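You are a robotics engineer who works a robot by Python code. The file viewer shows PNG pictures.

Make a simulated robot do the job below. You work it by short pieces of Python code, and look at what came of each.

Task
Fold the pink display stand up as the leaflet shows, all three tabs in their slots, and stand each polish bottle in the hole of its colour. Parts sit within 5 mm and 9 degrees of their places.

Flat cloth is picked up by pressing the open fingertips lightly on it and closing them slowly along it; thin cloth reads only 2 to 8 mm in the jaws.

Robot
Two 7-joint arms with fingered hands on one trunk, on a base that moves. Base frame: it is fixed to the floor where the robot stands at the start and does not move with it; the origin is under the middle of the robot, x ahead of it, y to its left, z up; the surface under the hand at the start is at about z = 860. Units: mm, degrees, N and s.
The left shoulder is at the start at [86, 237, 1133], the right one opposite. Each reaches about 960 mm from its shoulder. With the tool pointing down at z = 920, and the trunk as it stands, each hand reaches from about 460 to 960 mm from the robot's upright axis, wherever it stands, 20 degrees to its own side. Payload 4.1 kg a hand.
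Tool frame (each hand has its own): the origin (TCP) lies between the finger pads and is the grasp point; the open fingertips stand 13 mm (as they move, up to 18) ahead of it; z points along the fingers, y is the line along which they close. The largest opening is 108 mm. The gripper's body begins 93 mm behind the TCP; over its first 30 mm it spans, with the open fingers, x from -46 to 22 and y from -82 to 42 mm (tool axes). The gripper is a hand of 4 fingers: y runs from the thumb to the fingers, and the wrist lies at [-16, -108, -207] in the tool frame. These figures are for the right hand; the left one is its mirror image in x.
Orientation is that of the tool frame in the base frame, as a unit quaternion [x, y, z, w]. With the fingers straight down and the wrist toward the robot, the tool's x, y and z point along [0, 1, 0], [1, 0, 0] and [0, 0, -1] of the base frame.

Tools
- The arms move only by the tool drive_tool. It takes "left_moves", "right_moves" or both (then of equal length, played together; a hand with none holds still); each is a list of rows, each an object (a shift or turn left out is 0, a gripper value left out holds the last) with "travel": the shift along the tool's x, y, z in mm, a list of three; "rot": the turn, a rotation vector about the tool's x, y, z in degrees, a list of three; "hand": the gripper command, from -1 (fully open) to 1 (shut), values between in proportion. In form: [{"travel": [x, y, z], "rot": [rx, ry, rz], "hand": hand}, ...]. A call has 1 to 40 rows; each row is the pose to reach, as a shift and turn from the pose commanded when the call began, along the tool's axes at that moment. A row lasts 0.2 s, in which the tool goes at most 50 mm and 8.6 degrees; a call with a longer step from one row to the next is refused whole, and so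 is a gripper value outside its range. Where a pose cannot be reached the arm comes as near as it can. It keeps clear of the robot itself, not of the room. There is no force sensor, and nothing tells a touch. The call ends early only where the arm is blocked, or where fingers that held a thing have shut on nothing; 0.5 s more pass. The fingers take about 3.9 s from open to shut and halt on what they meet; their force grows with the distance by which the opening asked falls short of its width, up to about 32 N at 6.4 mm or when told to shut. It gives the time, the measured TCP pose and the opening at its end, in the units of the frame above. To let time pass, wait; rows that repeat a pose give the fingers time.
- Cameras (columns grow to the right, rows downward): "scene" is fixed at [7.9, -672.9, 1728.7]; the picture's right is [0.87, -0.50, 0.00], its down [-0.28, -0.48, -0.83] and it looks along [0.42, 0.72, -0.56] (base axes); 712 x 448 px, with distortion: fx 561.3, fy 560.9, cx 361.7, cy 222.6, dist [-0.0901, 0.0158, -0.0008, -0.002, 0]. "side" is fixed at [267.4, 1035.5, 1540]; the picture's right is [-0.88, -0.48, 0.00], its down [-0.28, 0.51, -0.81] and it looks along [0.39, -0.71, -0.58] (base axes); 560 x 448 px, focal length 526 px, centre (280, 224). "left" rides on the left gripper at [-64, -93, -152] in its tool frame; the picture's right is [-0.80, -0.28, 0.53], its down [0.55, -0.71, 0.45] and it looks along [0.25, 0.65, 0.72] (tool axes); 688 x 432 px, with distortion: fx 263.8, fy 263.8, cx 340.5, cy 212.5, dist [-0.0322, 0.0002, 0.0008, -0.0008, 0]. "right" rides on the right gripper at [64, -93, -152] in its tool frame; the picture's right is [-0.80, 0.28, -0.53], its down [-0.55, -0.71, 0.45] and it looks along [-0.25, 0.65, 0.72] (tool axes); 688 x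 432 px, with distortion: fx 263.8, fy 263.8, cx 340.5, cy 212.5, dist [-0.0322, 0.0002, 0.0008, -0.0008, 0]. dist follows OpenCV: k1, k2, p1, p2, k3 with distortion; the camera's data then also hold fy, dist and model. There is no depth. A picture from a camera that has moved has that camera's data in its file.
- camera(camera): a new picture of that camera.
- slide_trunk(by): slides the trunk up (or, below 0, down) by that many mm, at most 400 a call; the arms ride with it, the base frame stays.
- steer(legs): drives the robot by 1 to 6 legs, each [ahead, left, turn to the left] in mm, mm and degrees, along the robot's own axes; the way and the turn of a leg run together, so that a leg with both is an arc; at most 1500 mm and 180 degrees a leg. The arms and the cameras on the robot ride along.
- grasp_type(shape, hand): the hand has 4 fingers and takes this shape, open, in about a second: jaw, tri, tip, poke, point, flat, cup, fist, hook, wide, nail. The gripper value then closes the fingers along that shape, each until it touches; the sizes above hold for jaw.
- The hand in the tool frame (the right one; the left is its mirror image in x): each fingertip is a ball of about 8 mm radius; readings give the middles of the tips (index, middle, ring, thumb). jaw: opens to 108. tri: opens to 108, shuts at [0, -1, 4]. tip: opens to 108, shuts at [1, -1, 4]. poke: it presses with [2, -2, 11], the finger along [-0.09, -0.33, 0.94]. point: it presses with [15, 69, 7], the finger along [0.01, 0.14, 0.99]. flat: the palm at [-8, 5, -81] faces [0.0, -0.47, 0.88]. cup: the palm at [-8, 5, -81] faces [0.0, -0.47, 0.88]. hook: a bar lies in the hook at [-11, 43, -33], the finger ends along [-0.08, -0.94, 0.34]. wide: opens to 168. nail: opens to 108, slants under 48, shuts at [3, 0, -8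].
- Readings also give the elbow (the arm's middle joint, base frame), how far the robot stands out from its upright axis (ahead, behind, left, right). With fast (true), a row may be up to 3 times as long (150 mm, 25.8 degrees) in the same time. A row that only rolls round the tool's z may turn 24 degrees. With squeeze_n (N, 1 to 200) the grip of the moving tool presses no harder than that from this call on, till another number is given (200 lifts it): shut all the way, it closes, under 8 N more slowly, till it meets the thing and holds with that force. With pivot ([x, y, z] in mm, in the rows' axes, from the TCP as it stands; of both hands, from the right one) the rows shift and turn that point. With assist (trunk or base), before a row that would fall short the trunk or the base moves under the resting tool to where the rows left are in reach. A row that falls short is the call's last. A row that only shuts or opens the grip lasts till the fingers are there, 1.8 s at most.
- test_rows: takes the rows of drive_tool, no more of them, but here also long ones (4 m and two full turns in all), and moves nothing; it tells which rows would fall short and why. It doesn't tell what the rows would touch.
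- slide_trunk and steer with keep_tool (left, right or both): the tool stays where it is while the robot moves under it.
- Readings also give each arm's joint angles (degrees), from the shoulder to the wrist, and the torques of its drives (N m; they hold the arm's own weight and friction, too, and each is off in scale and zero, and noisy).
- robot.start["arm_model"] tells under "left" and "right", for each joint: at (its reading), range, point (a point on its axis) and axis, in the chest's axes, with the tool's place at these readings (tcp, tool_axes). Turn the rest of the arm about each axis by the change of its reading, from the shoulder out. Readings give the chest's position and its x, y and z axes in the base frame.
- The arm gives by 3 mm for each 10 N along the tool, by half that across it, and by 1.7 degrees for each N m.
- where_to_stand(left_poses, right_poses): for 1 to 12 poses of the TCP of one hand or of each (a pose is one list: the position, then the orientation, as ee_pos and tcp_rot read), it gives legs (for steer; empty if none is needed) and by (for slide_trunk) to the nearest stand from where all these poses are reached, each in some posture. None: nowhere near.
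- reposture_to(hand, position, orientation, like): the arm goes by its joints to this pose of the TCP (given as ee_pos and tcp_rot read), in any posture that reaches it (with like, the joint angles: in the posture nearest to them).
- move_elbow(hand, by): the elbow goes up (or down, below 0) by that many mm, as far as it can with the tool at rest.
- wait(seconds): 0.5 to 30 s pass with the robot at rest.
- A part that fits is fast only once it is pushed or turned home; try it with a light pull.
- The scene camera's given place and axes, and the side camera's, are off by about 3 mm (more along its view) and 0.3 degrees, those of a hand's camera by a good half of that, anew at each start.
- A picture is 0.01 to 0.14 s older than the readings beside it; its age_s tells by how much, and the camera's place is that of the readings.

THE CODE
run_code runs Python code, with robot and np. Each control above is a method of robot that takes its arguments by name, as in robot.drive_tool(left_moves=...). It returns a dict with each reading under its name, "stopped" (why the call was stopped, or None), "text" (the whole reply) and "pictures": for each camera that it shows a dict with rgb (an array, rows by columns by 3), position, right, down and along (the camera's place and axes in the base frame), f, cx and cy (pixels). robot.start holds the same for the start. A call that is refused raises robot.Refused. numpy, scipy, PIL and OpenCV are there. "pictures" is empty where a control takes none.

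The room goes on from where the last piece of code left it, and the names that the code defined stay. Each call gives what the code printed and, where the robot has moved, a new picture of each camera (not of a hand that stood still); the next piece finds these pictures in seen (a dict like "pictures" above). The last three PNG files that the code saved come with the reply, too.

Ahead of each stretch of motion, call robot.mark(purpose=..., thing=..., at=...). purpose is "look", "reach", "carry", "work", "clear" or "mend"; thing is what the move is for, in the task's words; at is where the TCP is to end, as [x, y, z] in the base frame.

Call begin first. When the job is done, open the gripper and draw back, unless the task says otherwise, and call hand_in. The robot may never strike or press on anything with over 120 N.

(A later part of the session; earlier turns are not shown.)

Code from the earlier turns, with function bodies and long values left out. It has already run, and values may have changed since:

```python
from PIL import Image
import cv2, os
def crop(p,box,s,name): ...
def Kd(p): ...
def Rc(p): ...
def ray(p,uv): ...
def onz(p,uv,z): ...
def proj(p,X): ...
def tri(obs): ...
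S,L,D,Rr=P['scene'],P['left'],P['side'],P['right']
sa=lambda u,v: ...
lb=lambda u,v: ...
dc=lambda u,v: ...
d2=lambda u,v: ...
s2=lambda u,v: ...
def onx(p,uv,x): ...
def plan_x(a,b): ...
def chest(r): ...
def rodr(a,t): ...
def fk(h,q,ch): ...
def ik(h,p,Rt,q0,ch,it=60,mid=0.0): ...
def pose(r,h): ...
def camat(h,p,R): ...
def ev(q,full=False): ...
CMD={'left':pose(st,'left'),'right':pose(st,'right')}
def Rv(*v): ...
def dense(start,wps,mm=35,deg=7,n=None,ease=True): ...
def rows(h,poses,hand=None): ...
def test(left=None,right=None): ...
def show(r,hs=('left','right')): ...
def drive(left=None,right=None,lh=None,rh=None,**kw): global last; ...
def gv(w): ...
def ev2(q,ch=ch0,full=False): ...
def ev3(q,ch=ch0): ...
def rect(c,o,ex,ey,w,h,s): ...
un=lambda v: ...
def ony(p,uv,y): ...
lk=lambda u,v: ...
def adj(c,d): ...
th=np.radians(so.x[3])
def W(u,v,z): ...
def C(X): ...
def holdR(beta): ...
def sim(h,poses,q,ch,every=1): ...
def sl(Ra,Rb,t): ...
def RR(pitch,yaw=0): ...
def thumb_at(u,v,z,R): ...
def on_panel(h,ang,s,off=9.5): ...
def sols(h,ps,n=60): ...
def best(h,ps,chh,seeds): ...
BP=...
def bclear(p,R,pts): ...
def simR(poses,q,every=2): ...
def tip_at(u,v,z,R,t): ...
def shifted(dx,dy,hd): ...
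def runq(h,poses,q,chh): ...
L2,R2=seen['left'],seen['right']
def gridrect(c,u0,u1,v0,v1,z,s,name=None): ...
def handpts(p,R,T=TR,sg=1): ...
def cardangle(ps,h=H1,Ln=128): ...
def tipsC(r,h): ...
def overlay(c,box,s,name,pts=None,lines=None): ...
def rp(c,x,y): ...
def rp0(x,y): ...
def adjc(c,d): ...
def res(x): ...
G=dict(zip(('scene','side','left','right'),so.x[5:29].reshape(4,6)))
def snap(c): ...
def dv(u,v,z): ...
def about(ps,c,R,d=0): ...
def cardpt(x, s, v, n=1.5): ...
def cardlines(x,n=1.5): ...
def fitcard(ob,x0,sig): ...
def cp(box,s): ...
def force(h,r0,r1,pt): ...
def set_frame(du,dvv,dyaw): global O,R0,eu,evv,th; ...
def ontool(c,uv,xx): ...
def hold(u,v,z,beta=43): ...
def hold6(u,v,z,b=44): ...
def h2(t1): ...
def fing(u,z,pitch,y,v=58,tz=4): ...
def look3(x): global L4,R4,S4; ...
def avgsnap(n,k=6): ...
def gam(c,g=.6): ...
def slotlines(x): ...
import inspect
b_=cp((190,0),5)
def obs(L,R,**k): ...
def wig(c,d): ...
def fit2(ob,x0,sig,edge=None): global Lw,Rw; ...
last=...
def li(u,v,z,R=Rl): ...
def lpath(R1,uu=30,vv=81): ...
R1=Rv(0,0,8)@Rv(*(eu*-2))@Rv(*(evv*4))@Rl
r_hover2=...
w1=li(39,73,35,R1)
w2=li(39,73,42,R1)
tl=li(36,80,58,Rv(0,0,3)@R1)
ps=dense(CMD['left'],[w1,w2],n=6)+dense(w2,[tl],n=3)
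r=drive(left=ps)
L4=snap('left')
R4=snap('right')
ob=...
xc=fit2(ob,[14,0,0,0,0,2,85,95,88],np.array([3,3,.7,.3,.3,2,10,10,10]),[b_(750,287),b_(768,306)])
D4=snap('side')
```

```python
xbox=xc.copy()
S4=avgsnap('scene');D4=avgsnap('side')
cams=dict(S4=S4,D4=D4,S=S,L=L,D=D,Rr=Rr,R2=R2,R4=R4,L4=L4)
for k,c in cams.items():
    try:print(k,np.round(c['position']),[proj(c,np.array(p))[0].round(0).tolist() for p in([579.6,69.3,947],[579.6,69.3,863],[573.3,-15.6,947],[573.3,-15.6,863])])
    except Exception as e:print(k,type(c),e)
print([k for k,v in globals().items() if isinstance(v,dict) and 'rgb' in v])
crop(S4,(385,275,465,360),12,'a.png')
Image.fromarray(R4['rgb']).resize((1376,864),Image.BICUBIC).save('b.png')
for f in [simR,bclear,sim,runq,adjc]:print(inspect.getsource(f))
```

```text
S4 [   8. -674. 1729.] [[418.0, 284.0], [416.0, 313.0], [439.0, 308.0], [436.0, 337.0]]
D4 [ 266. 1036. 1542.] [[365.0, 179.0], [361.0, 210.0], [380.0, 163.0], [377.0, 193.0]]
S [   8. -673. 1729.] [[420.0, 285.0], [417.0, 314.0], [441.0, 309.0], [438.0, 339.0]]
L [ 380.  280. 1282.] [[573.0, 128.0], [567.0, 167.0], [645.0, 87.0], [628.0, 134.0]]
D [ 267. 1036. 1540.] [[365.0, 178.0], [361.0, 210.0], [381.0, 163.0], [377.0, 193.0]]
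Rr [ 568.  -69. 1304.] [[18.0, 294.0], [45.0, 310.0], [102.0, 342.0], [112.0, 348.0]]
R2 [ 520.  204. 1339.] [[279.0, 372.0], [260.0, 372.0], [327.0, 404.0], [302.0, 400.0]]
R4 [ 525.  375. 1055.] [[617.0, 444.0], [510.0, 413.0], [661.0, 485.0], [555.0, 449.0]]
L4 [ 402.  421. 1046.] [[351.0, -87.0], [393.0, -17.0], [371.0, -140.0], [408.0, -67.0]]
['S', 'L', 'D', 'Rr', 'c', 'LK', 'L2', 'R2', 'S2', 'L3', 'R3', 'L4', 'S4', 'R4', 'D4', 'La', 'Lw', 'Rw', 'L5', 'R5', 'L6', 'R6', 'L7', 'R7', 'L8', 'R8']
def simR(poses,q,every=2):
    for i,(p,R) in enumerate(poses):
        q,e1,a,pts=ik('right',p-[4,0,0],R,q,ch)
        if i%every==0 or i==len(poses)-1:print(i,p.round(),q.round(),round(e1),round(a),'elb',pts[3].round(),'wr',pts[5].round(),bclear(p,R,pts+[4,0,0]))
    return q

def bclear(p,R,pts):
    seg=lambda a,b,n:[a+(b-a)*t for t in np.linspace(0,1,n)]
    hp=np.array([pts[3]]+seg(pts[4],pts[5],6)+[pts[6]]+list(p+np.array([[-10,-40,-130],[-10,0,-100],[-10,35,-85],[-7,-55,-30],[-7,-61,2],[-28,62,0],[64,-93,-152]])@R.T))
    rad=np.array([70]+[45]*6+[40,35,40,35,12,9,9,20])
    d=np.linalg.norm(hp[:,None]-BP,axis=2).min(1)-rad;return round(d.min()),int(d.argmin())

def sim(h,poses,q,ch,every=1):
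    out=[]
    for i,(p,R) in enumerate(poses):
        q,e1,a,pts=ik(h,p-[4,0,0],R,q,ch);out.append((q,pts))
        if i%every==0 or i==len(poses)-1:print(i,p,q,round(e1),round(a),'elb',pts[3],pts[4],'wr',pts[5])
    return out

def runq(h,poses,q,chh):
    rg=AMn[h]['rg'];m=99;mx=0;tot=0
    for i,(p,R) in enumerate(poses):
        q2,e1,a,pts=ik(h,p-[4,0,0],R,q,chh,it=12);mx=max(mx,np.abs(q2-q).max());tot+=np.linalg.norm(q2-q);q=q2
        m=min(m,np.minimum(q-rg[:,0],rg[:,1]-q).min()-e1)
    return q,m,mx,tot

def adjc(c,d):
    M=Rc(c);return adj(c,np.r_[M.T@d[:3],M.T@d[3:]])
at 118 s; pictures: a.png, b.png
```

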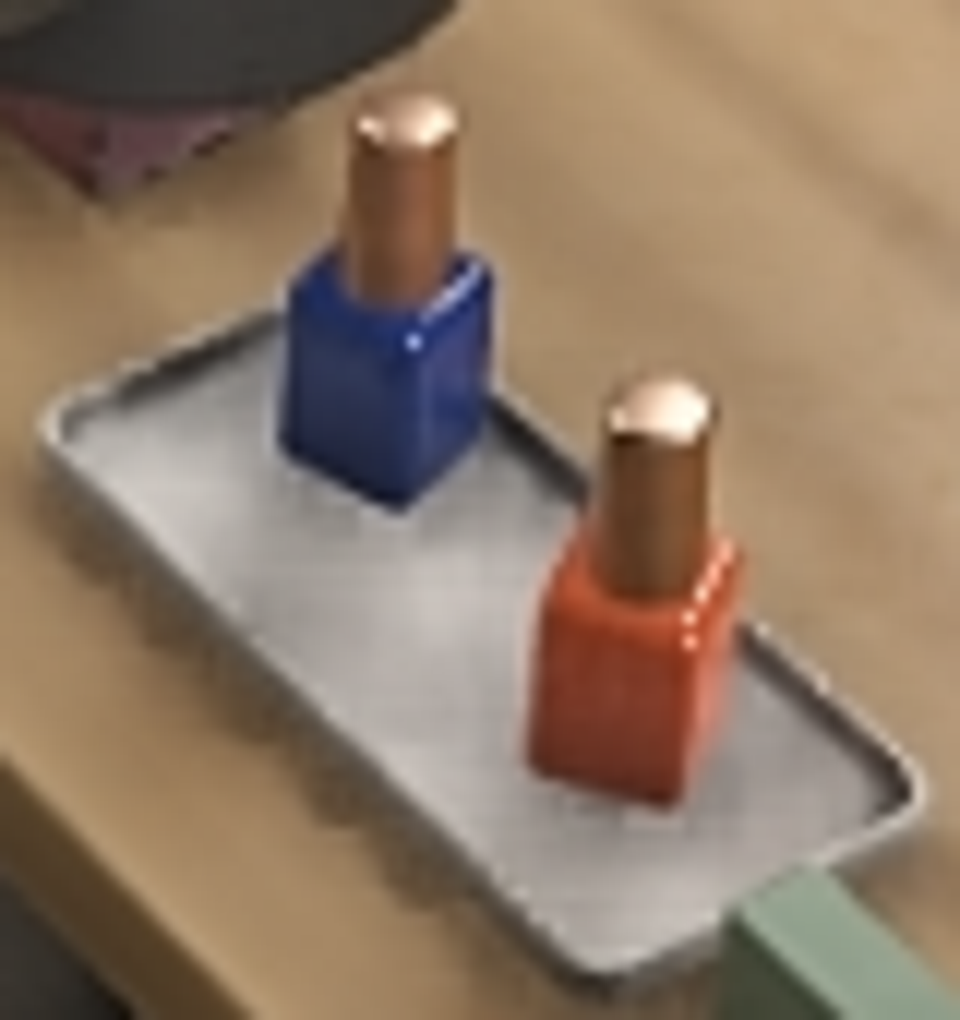

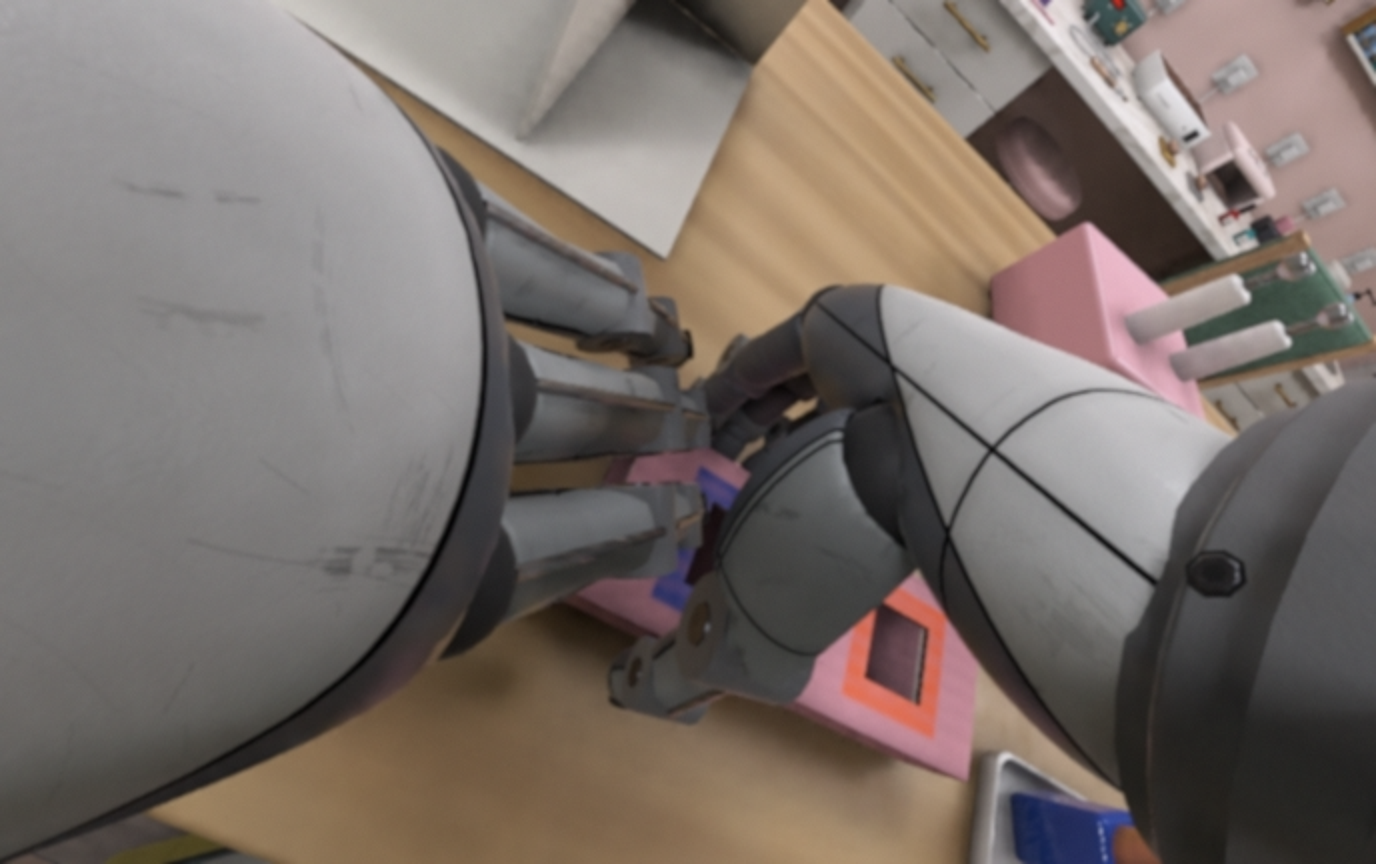

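```python
Lc=adjc(L,G['left']);Rrc=adjc(Rr,G['right']);R2c=adjc(R2,G['right']);Dc=adjc(D,G['side'])
views=[(Lc,(545,70,665,190)),(Rrc,(5,270,125,390)),(R2c,(235,312,355,432)),(Dc,(335,150,405,220))]
def tile(views,s=640,name='a.png',lines=None):
    ims=[]
    for c,b in views:
        k=s/(b[2]-b[0]);im=np.array(Image.fromarray(c['rgb']).crop(b).resize((s,s),Image.BICUBIC))
        for ln in lines or []:
            P=[tuple(int(round(v)) for v in (proj(c,np.array(X))[0]-b[:2]+.5)*k-.5) for X in ln]
            for a,bb in zip(P[:-1],P[1:]):cv2.line(im,a,bb,(0,255,0),1)
        ims.append(im)
    if len(ims)%2:ims.append(ims[0]*0)
    Image.fromarray(np.vstack([np.hstack(ims[i:i+2]) for i in range(0,len(ims),2)])).save(name)
tile(views)
s_=cp((385,275),12)
for n,P in dict(blue=[(277,450),(398,516),(487,437)],red=[(526,772),(678,811)]).items():
    X=[onz(S4,s_(*p),863) for p in P];print(n,X,[(np.linalg.norm(b-a).round(1),np.degrees(np.arctan2(*(b-a)[[1,0]])).round(1)) for a,b in zip(X[:-1],X[1:])])
```

```text
blue [array([564.5,  80.2, 863. ]), array([573.9,  54.1, 863. ]), array([600.6,  63.3, 863. ])] [(np.float64(27.8), np.float64(-70.1)), (np.float64(28.2), np.float64(19.1))]
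red [array([556.3, -11.4, 863. ]), array([573.9, -32.8, 863. ])] [(np.float64(27.7), np.float64(-50.5))]
at 118 s; pictures: a.png
```

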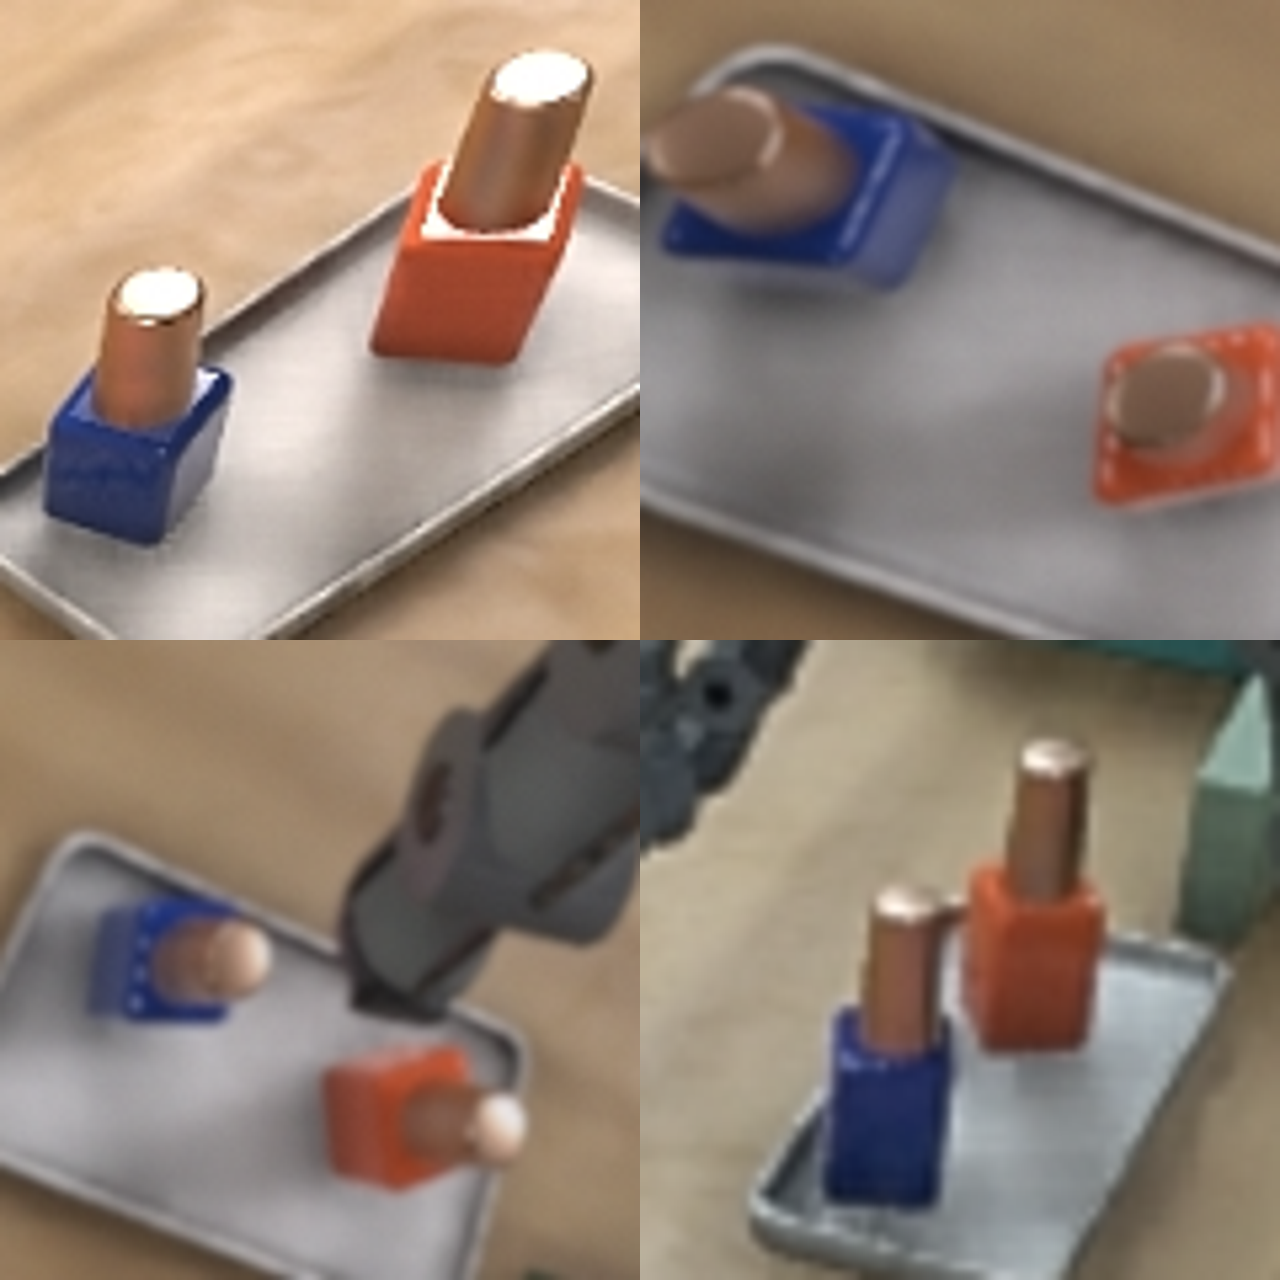

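```python
def botlines(x,y,yaw,z0=863,w=28,h=46,H=84,R=None):
    R=Rv(0,0,yaw) if R is None else R;c=np.array([x,y,z0]);k=[(1,1),(1,-1),(-1,-1),(-1,1),(1,1)]
    ls=[[c+R@[a*w/2,b*w/2,z] for a,b in k] for z in(0,h)]+[[c+R@[a*w/2,b*w/2,z] for z in(0,h)] for a,b in k[:4]]
    ls+=[[c+R@[9*np.cos(t),9*np.sin(t),H] for t in np.linspace(0,2*np.pi,17)]]
    return ls
BL=botlines(582,71,20)+botlines(575,-14,40)
tile([(Lc,(545,70,665,190)),(Rrc,(5,270,135,400)),(S4,(390,275,465,350)),(Dc,(335,150,405,220))],lines=BL)
```

```text
at 118 s; pictures: a.png
```

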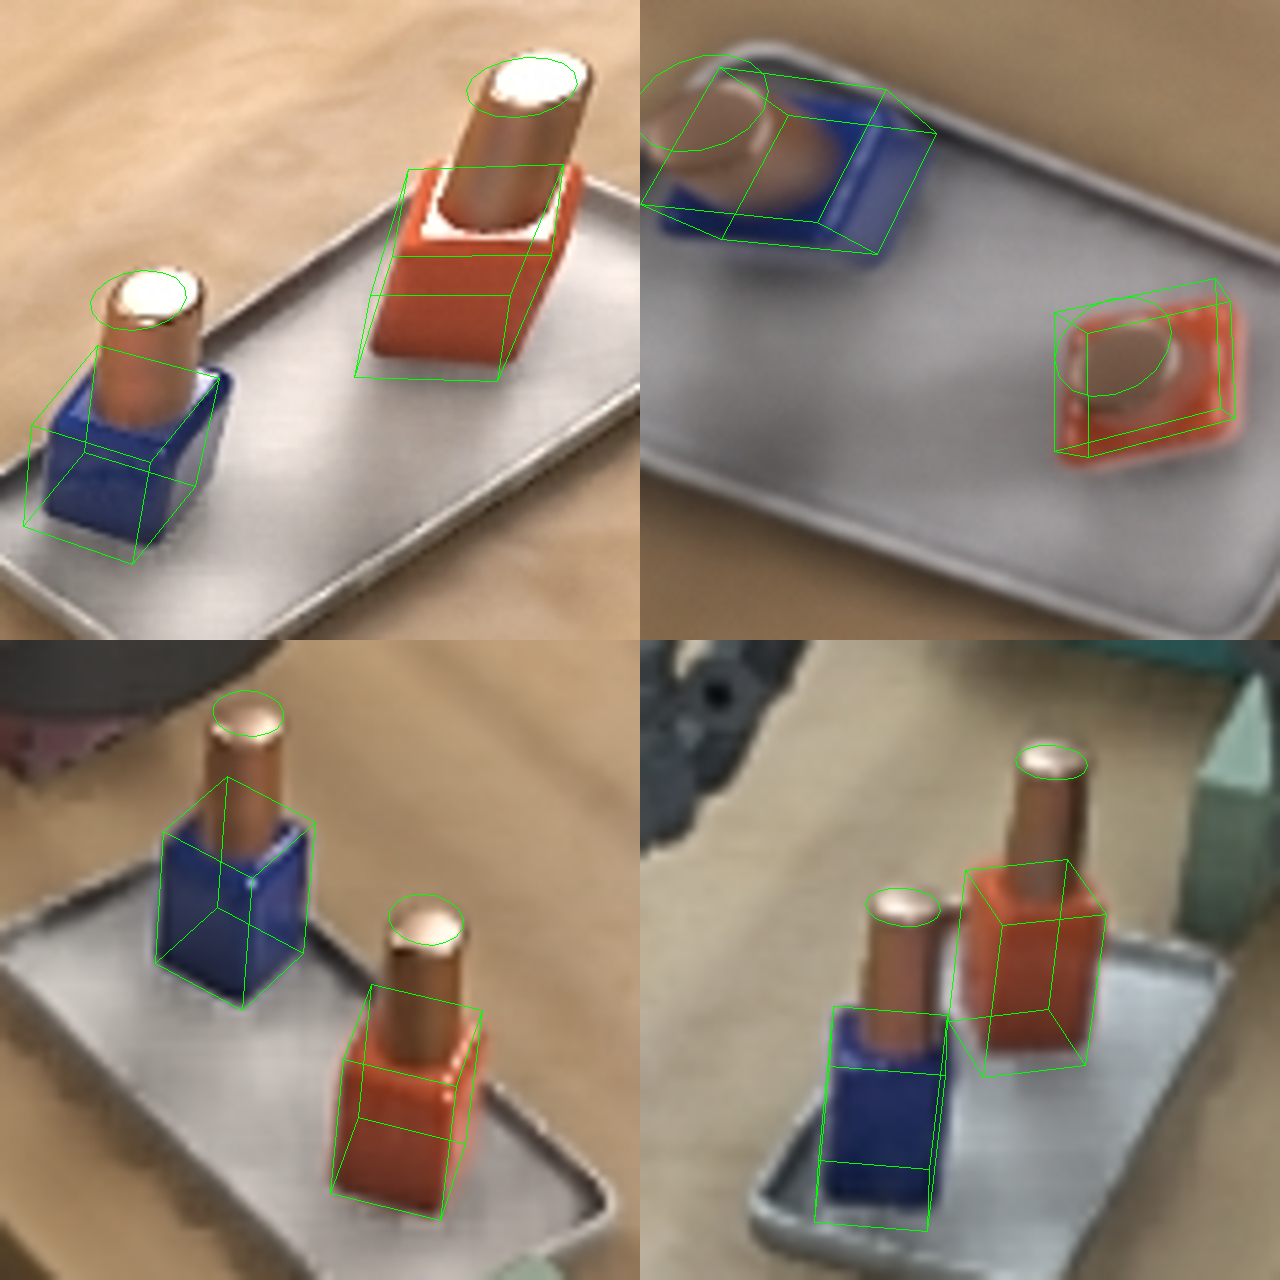

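```python
ch=chest(last)
def RD(yaw,pitch=90): return Rv(0,0,yaw)@Rv(0,pitch-90,0)@np.array([[0,1,0],[1,0,0],[0,0,-1.]])
HB=W(*cardpt(xbox,65,42,-1.5));HR=W(*cardpt(xbox,65,-42,-1.5));print(HB,HR,np.degrees(th)+xbox[5])
BB=np.array([581,69.,0]);BR=np.array([574,-16.,0])
pr,Rr_=CMD['right']
wr=[(pr+dv(2,0,42),Rr_),(np.array([588,230,985.]),RD(12,95)),(BB+[0,0,992],RD(22))]
psr=dense(CMD['right'],wr,mm=32)
psl=dense(CMD['left'],[(np.array([515,460,960.]),Rv(0,0,12)@CMD['left'][1]),(np.array([505,485,985.]),RD(-22))],n=len(psr)-4);psl+=[psl[-1]]*4
print(len(psr));t=test(left=psl,right=psr)
q=simR(psr,np.array(last['right_joint angles']),3)
o=sim('left',psl,np.array(last['left_joint angles']),ch,4)
q=simR(dense(psr[-1],[(BB+[0,0,931],RD(22))]),q,9)
q=simR(dense(psr[-1],[(HB+[0,0,75],RD(8))]),q,19)
for y0,y1 in[(15,-19),(-12,44)]:
    print(y0,y1)
    q2=simR(dense((HB+[0,0,100],RD(8)),[(BR+[0,0,992],RD(y0)),(BR+[0,0,931],RD(y0))]),q,29)
    q2=simR(dense((BR+[0,0,992],RD(y0)),[(HR+[0,0,75],RD(y1))]),q2,29)
```

```text
[593.6 290.6 893.5] [602.3 207.  894.4] 5.982736918057105
12
every row is in reach
left fingertips at the last pose, as now bent (base frame): [[596.0, 436.0, 1012.0], [615.0, 454.0, 1006.0], [615.0, 479.0, 1011.0], [549.0, 453.0, 1015.0]]
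right fingertips at the last pose, as now bent (base frame): [[622.0, 95.0, 988.0], [630.0, 78.0, 989.0], [637.0, 62.0, 993.0], [540.0, 47.0, 989.0]]
0 [589. 315. 901.] [  92.   18.  -75.   80. -112.   80. -107.] 0 0 elb [ 453.  -29. 1160.] wr [ 519.  295. 1124.] (54, 0)
3 [589. 284. 966.] [  95.   25.  -72.   86. -110.   81. -112.] 0 0 elb [ 448.  -69. 1198.] wr [ 510.  257. 1186.] (34, 0)
6 [587. 194. 988.] [  92.   40.  -70.   99. -109.   76. -120.] 0 0 elb [ 419. -169. 1206.] wr [ 496.  154. 1202.] (25, 1)
9 [583. 104. 992.] [  87.   55.  -68.  107. -107.   69. -131.] 0 0 elb [ 368. -257. 1200.] wr [ 486.   53. 1200.] (31, 1)
11 [581.  69. 992.] [  84.   60.  -67.  108. -105.   65. -137.] 0 0 elb [ 342. -287. 1198.] wr [ 483.   14. 1199.] (40, 2)
0 [525.2 424.2 912.7] [ 114.4   83.4 -124.8  125.8 -107.4   31.8 -151.1] 0 0 elb [ 318.5  726.9 1310. ] [ 394.6  662.  1263.5] wr [ 439.9  479.  1125.4]
4 [510.5 472.8 974.1] [ 123.4   97.4 -125.6  128.   -98.6   42.6 -150.1] 0 0 elb [ 236.9  773.3 1300.9] [ 327.1  714.5 1277.1] wr [ 415.3  518.7 1184.8]
8 [505. 485. 985.] [ 124.4  103.1 -125.6  128.1  -96.4   43.6 -145.5] 0 0 elb [ 207.1  789.  1284.6] [ 301.9  735.5 1267.2] wr [ 406.7  540.6 1192. ]
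11 [505. 485. 985.] [ 124.4  103.1 -125.6  128.1  -96.4   43.6 -145.5] 0 0 elb [ 207.1  789.  1284.6] [ 301.9  735.5 1267.2] wr [ 406.7  540.6 1192. ]
0 [581.  69. 982.] [  83.   60.  -67.  109. -106.   65. -137.] 0 0 elb [ 343. -288. 1193.] wr [ 483.   13. 1189.] (39, 2)
3 [581.  69. 931.] [  79.   59.  -69.  109. -112.   62. -135.] 0 0 elb [ 346. -288. 1166.] wr [ 483.   13. 1138.] (37, 2)
0 [582.  80. 991.] [  85.   59.  -67.  108. -106.   66. -135.] 0 0 elb [ 350. -279. 1198.] wr [ 483.   25. 1198.] (37, 2)
8 [594. 291. 969.] [  95.   25.  -71.   92. -118.   81. -106.] 0 0 elb [ 447.  -70. 1198.] wr [ 484.  259. 1175.] (33, 0)
15 -19
0 [592. 270. 994.] [  96.   29.  -70.   94. -116.   82. -108.] 0 0 elb [ 442.  -91. 1211.] wr [ 483.  238. 1200.] (30, 0)
12 [574. -16. 931.] [  75.   69.  -68.  112. -110.   59. -136.] 0 0 elb [ 289. -336. 1174.] wr [ 469.  -60. 1138.] (38, 7)
0 [575.  -5. 991.] [  81.   69.  -66.  111. -105.   65. -135.] 0 0 elb [ 295. -328. 1202.] wr [ 470.  -46. 1198.] (46, 5)
8 [602. 207. 969.] [  94.   30.  -72.   95. -119.   96.  -85.] 0 0 elb [ 442. -101. 1201.] wr [ 490.  227. 1176.] (28, 0)
-12 44
0 [592. 270. 994.] [  96.   28.  -70.   94. -116.   82. -107.] 0 0 elb [ 442.  -90. 1212.] wr [ 483.  240. 1200.] (30, 0)
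12 [574. -16. 931.] [  81.   64.  -71.  115. -120.   78. -102.] 0 0 elb [ 323. -308. 1187.] wr [ 461.   -9. 1138.] (54, 3)
0 [575.  -6. 991.] [  86.   65.  -69.  113. -113.   80. -107.] 0 0 elb [ 320. -304. 1216.] wr [ 462.   -4. 1198.] (56, 3)
9 [602. 207. 969.] [  85.   42.  -68.   94. -100.   59. -157.] 0 0 elb [ 414. -190. 1168.] wr [ 532.  120. 1176.] (5, 1)
at 118 s; pictures: scene, side
```

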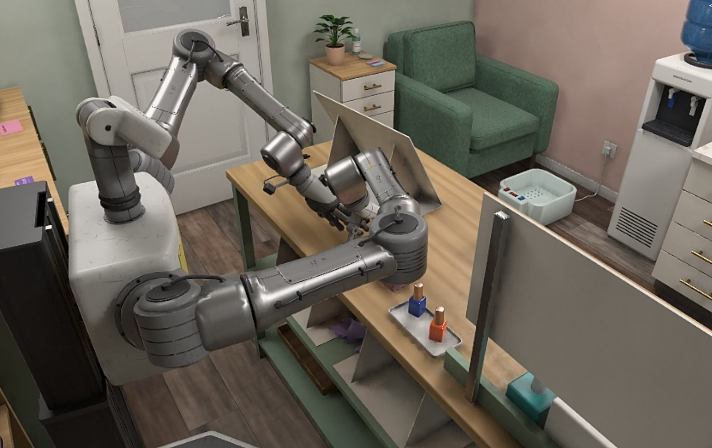

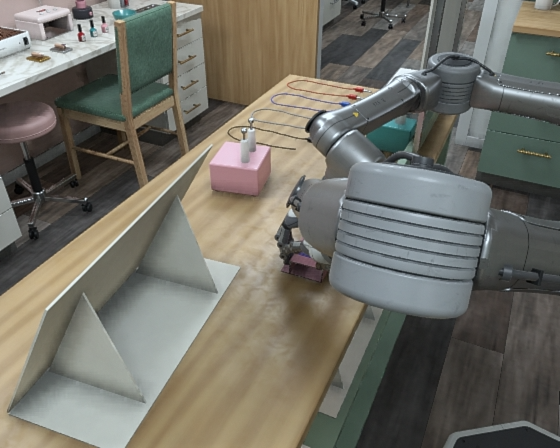

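```python
def minclear(poses,q):
    m=[]
    for p,R in poses:
        q,e1,a,pts=ik('right',p-[4,0,0],R,q,ch);m.append(bclear(p,R,pts+[4,0,0])[0])
    return m,q,pts
q0=np.array(last['right_joint angles'])
for yw,xm,pm in [(22,570,90),(8,570,90),(0,570,90),(0,560,90),(-10,570,90)]:
    wr=[(pr+dv(0,0,42),RD(3,98)),(np.array([xm,220,980.]),RD(yw/2,pm+2)),(BB+[0,0,985],RD(yw))]
    psr=dense(CMD['right'],wr,mm=32)
    m,q,pts=minclear(psr,q0)
    m2,q2,pts2=minclear(dense((BB+[0,0,931],RD(yw)),[(BB+[-3,15,970],RD(yw)),(np.array([xm,190,982.]),RD(yw-7)),(HB+[0,0,78],RD(yw-14))]),q)
    print(yw,xm,m,m2,q.round(),q2.round(),pts2[3].round(),proj(S4,pts2[3])[0].round(),proj(S4,HB)[0].round())
print(BP.min(0),BP.max(0))
```

```text
22 570 [54, 53, 47, 33, 30, 25, 32, 32, 30, 37, 38, 40] [37, 37, 38, 30, 33, 31, 25, 30, 31, 34] [  85.   60.  -69.  108. -105.   64. -137.] [  96.   25.  -72.   92. -117.   80. -106.] [ 447.  -70. 1205.] [409. 236.] [371. 249.]
8 570 [54, 53, 49, 36, 30, 27, 28, 34, 37, 35, 42, 43] [41, 41, 35, 38, 37, 26, 32, 33, 42, 48] [  88.   58.  -71.  110. -111.   72. -118.] [  98.   22.  -73.   89. -118.   88.  -93.] [ 448.  -44. 1211.] [401. 225.] [371. 249.]
0 570 [54, 53, 49, 37, 30, 29, 27, 36, 38, 35, 38, 42] [37, 37, 35, 38, 31, 28, 31, 38, 51, 58] [  90.   56.  -72.  111. -113.   77. -109.] [  99.   20.  -74.   87. -117.   93.  -86.] [ 448.  -28. 1213.] [396. 219.] [371. 249.]
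0 560 [54, 53, 49, 37, 30, 29, 28, 37, 40, 37, 39, 42] [37, 37, 36, 40, 31, 28, 32, 38, 51, 58] [  90.   56.  -72.  111. -113.   77. -109.] [  99.   20.  -74.   87. -117.   93.  -86.] [ 448.  -28. 1213.] [396. 219.] [371. 249.]
-10 570 [54, 53, 50, 39, 31, 32, 27, 32, 36, 39, 36, 37] [33, 35, 39, 37, 28, 33, 34, 48, 64, 73] [  91.   54.  -73.  110. -115.   84.  -98.] [ 100.   17.  -74.   83. -116.   98.  -78.] [ 448.   -9. 1215.] [390. 213.] [371. 249.]
[ 522. -610.  860.] [ 569. -120. 1286.]
at 118 s; pictures: none, as the robot has not moved
```

```python
YB=8
wr=[(pr+dv(2,0,20),Rr_),(pr+dv(0,-3,48),RD(3.4,99)),(np.array([582,220,980.]),RD(6,93)),(BB+[0,0,982],RD(YB))]
psr=dense(CMD['right'],wr,mm=28)
psl=dense(CMD['left'],[(np.array([515,460,960.]),Rv(0,0,12)@CMD['left'][1]),(np.array([505,485,985.]),RD(-22))],n=7);psl+=[psl[-1]]*(len(psr)-7)
rh=[gv(80) if p[2]<935 else gv(48) for p,_ in psr]
t=test(left=psl,right=psr)
if t['text'].startswith('every'):
    robot.mark(purpose='reach',thing='blue polish bottle',at=psr[-1][0].tolist())
    r=drive(left=psl,right=psr,rh=rh)
    L4=snap('left');R4=snap('right');S4=snap('scene');D4=snap('side')
    BL=botlines(581,69,20,866.5,27.5,42,80.5)+botlines(574,-16,40,866.5,27.5,42,80.5)
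    tile([(R4,(260,200,480,420)),(S4,(390,265,475,350)),(D4,(330,140,410,220)),(L4,(280,0,580,300))],lines=BL)
```

```text
every row is in reach
left fingertips at the last pose, as now bent (base frame): [[596.0, 436.0, 1012.0], [615.0, 454.0, 1006.0], [615.0, 479.0, 1011.0], [549.0, 453.0, 1015.0]]
right fingertips at the last pose, as now bent (base frame): [[627.0, 85.0, 977.0], [631.0, 66.0, 978.0], [634.0, 49.0, 982.0], [536.0, 58.0, 979.0]]
t 120.9 stopped None chest [4.8, 219.7, 1126.5]
left [504.9 485.4 985.4] err [-0.1  0.4  0.4] [ 0.2 -0.  -0.2] open 103.7 
  q [122.6, 103.2, -123.4, 127.9, -96.1, 43.9, -146.0] elbow [205.8, 788.2, 1283.4] 
  tq [10.02, -5.57, 8.51, -1.36, 0.43, -0.73, 0.11] 
  tips [[-12.0, 103.7, -27.1], [13.1, 113.7, -21.4], [35.6, 104.9, -26.1], [-13.8, 54.2, -30.3]]
right [581.   67.6 982.4] err [-0.  -1.4  0.4] [ 0.1 -0.1  0. ] open 48.6 
  q [87.1, 57.8, -69.6, 110.0, -111.7, 72.2, -118.9] elbow [350.5, -270.9, 1208.7] 
  tq [18.16, 7.89, 8.7, 1.18, 0.31, -0.56, 0.01] 
  tips [[9.4, 32.4, 4.3], [-9.9, 31.3, 4.3], [-27.1, 32.1, 0.0], [-2.5, -32.2, 2.6]]
at 121 s; pictures: scene, right, left, side, a.png
```

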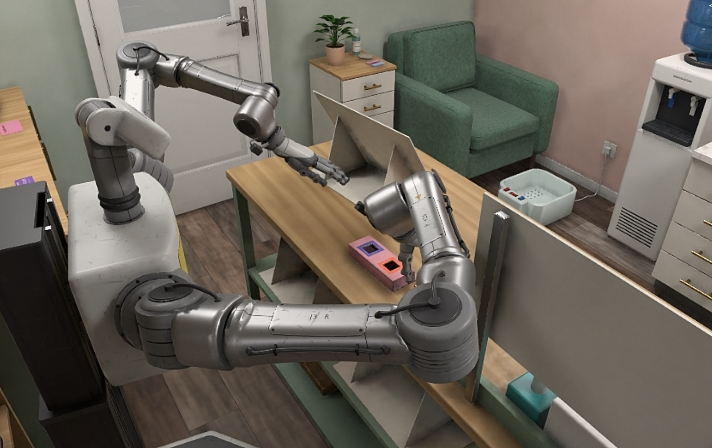

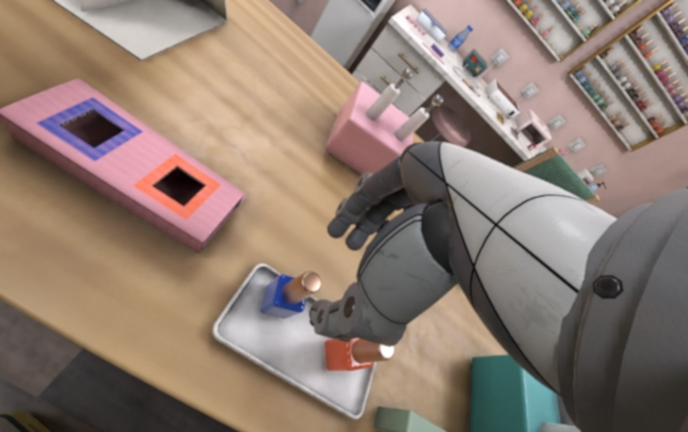

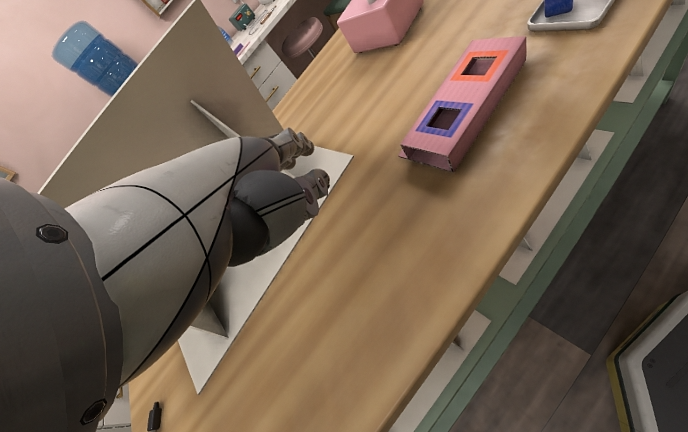

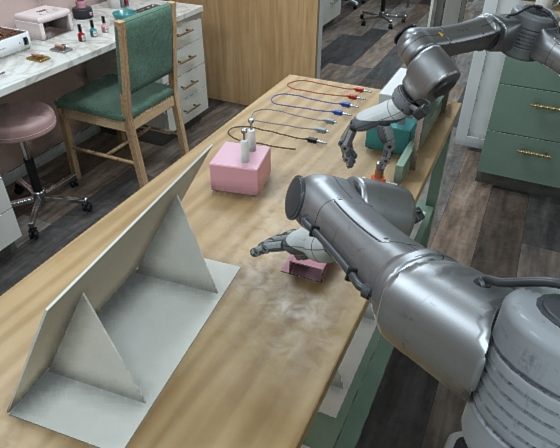

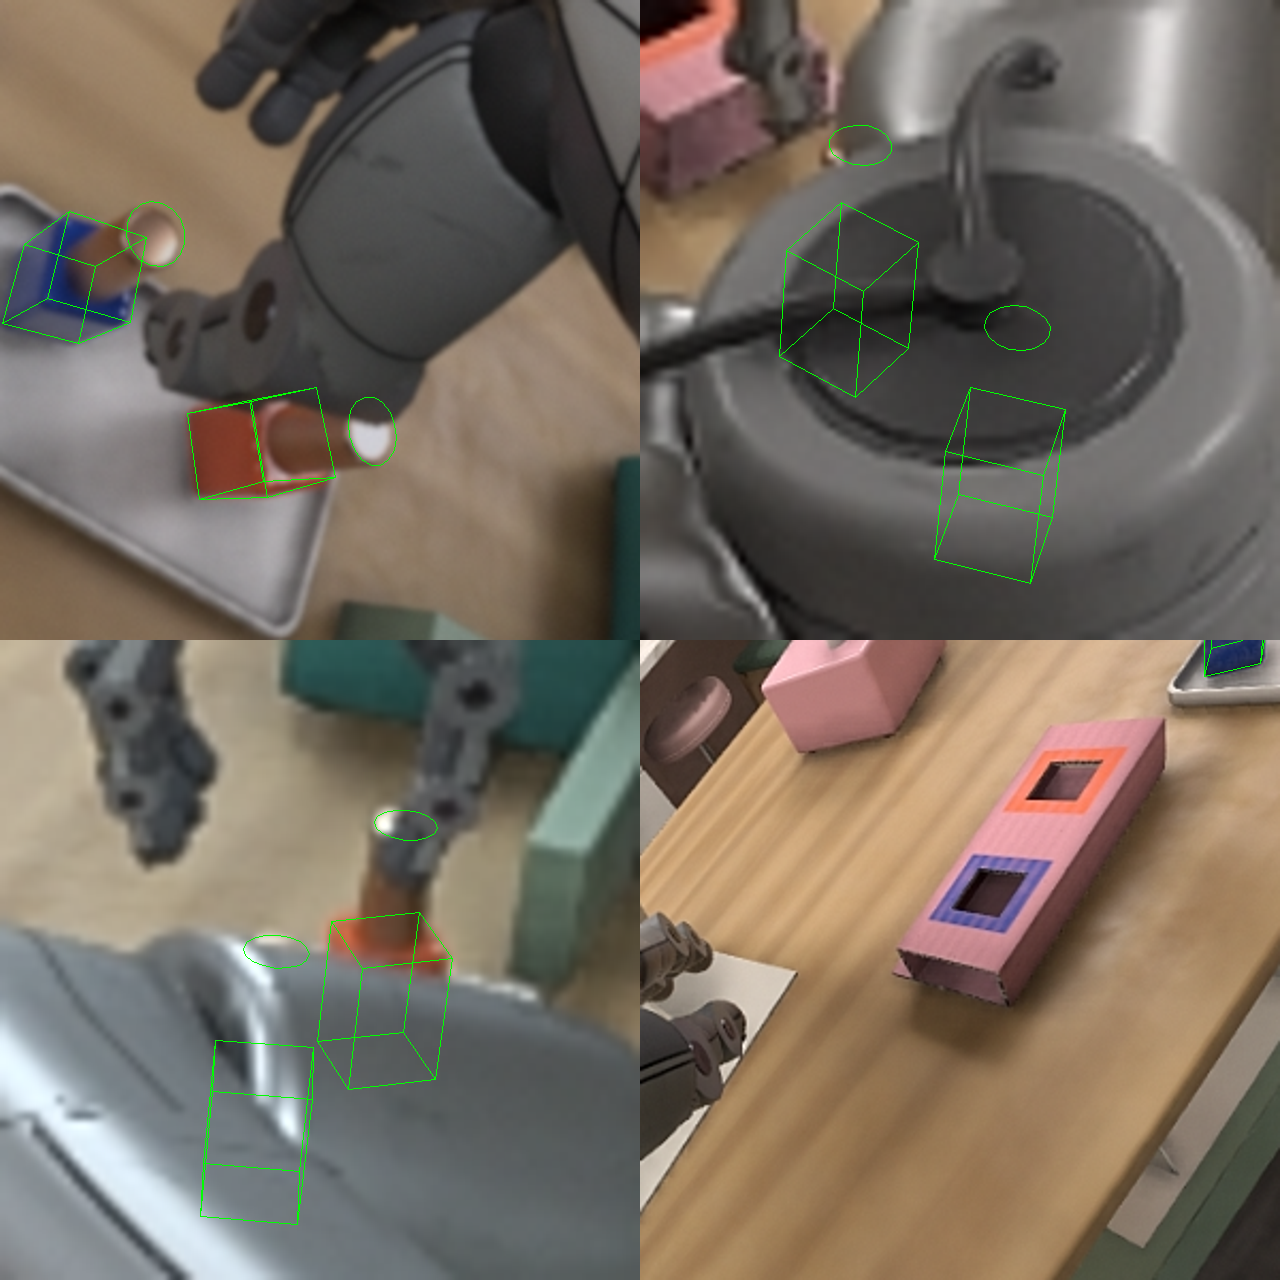

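```python
L9,R9,S9=avgsnap('left'),R4,S4
CL=[[W(*p) for p in ln] for ln in cardlines(xbox,-1.5)]
overlay(gam(L9,.75),(385,25,540,180),7,'a.png',None,cardlines(xbox,-1.5))
crop(gam(L9,.55),(392,130,467,180),14,'b.png')
tile([(R9,(25,70,155,200)),(R9,(125,130,255,260)),(S9,(342,225,417,300)),(R9,(250,255,330,335))],name='c.png',lines=CL+BL)
```

```text
at 121 s; pictures: a.png, b.png, c.png
```

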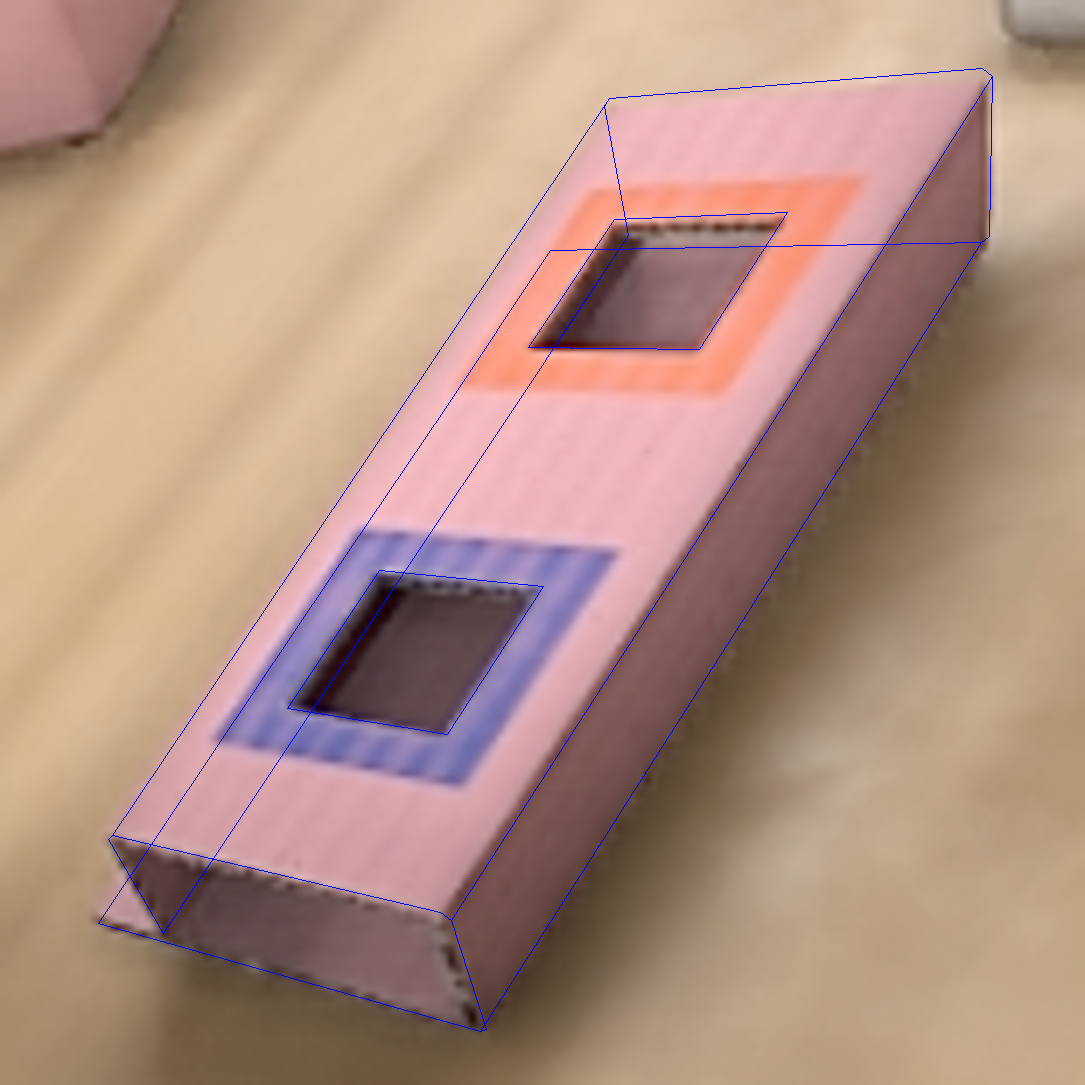

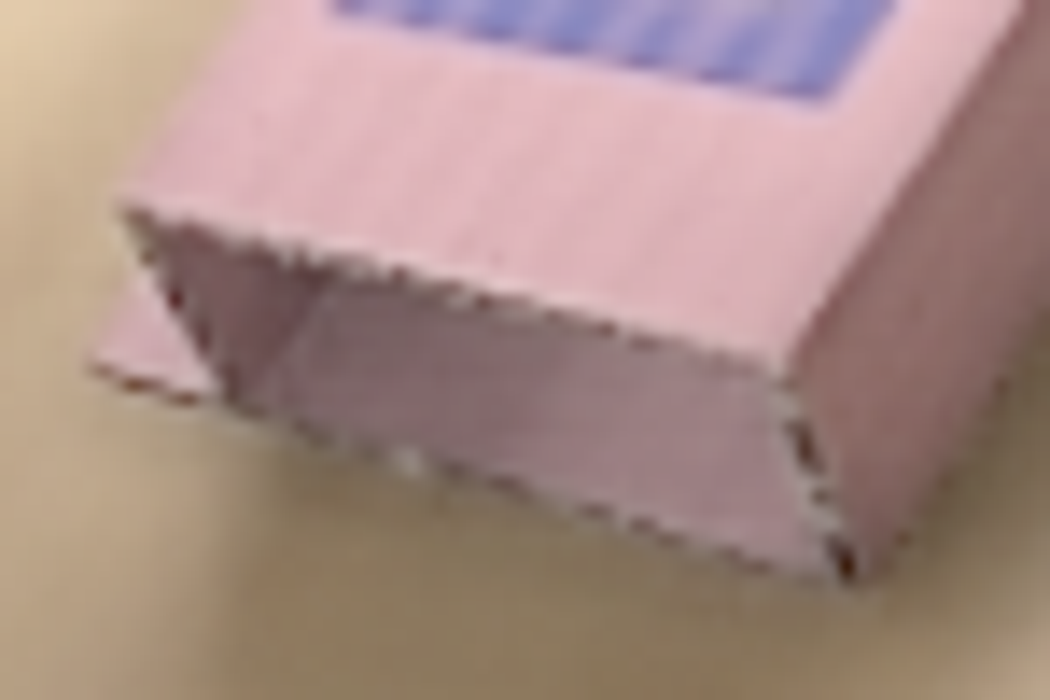

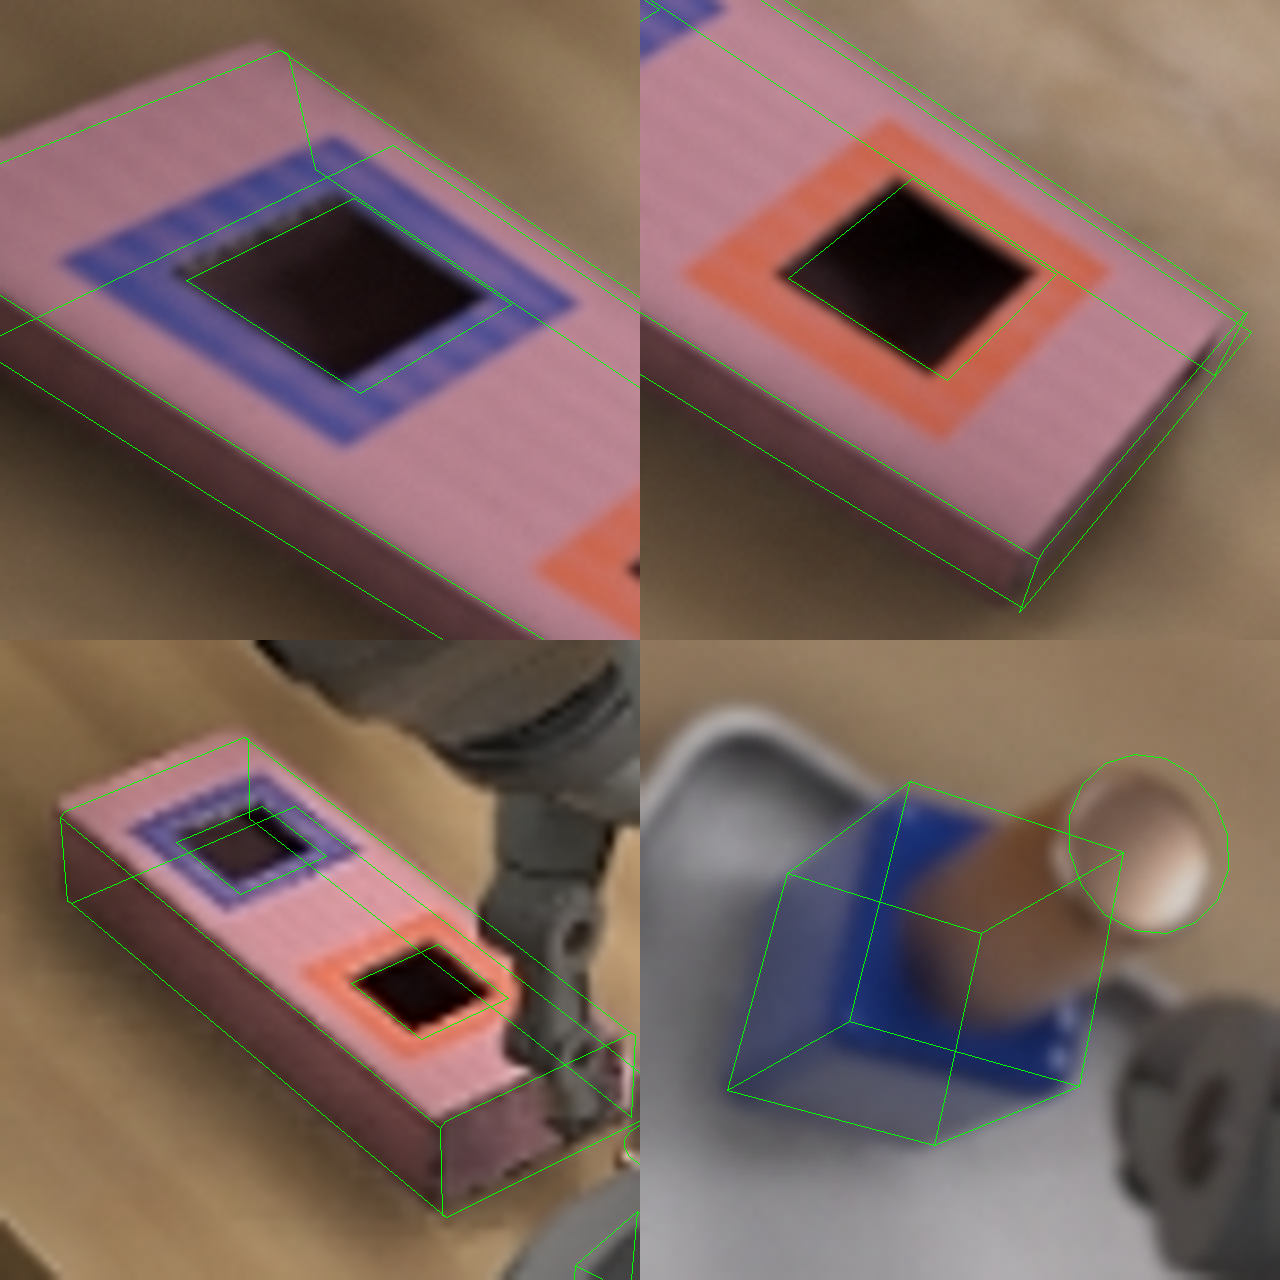

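```python
l_=cp((385,25),7);r1=cp((25,70),640/130);r2=lambda x,y:cp((125,130),640/130)(x-640,y);s_=lambda x,y:cp((342,225),640/75)(x,y-640)
# order: near-left, far-left, far-right, near-right
blue={'L':(L9,[l_(463,788),l_(213,740),l_(358,527),l_(621,549)]),'R':(R9,[r1(56,261),r1(332,132),r1(582,303),r1(345,450)]),'S':(S9,[s_(124,831),s_(260,772),s_(366,848),s_(228,914)])}
red={'L':(L9,[l_(722,396),l_(458,387),l_(591,189),l_(867,175)]),'R':(R9,[r2(678,272),r2(887,115),r2(1114,270),r2(942,444)])}
for n,d in(('blue',blue),('red',red)):
    for k,(c,P) in d.items():
        X=np.array([onz(c,p,895) for p in P]);e=X[0]+X[1]-X[2]-X[3];print(n,k,X.mean(0),np.linalg.norm(e)/2,np.degrees(np.arctan2(e[1],e[0]))-90)
    T=[tri([(c,P[i]) for c,P in d.values()]) for i in range(4)];print(np.mean([t[0] for t in T],0),[t[1] for t in T])
BB=np.array([580.3,69.5,0]);Rg=RD(YB);g=BB+[0,0,933]-Rg@np.array([-.7,1.4,0])
robot.mark(purpose='reach',thing='blue polish bottle',at=g.tolist())
ps=dense(CMD['right'],[(g,Rg)],n=5)
r=drive(right=ps+[ps[-1]],rh=[gv(48),gv(44),gv(40),gv(36),gv(32),1],squeeze_n=12)
R4=snap('right');L4=snap('left')
tile([(R4,(270,190,390,310)),(L4,(520,0,600,80))],lines=BL)
```

```text
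blue L [593.1 291.7 895. ] 49.88839815667265 6.004941828931251
blue R [592.2 292.4 895. ] 50.42556633547971 5.934603192437962
blue S [593.  293.3 895. ] 49.53439730430406 7.6863577566669505
[592.2 292.2 895.7] [[0.5, 0.2, 0.4], [0.1, 0.2, 0.1], [0.4, 0.9, 1.2], [0.3, 0.5, 0.1]]
red L [601.4 208.6 895. ] 49.96085711998012 6.155117478882488
red R [600.8 209.1 895. ] 50.66385858380784 5.539495940031216
[600.8 209.  895.4] [[0.2, 0.2], [0.1, 0.1], [0.1, 0.1], [0.5, 0.5]]
t 125.1 stopped None chest [4.8, 219.6, 1126.5]
right [578.9  70.  932.7] err [ 0.1  0.  -0.3] [ 0.2 -0.2  0.1] open 11.3 
  q [83.1, 56.5, -71.6, 111.5, -117.6, 69.8, -115.7] elbow [355.7, -274.3, 1182.5] 
  tq [18.42, 7.72, 9.2, 2.17, 0.28, -0.6, -0.13] 
  tips [[8.5, 10.6, 3.3], [-9.1, 13.0, 3.8], [-27.2, 8.0, 0.1], [0.3, -14.3, 2.9]]
at 125 s; pictures: scene, right, side, a.png
```

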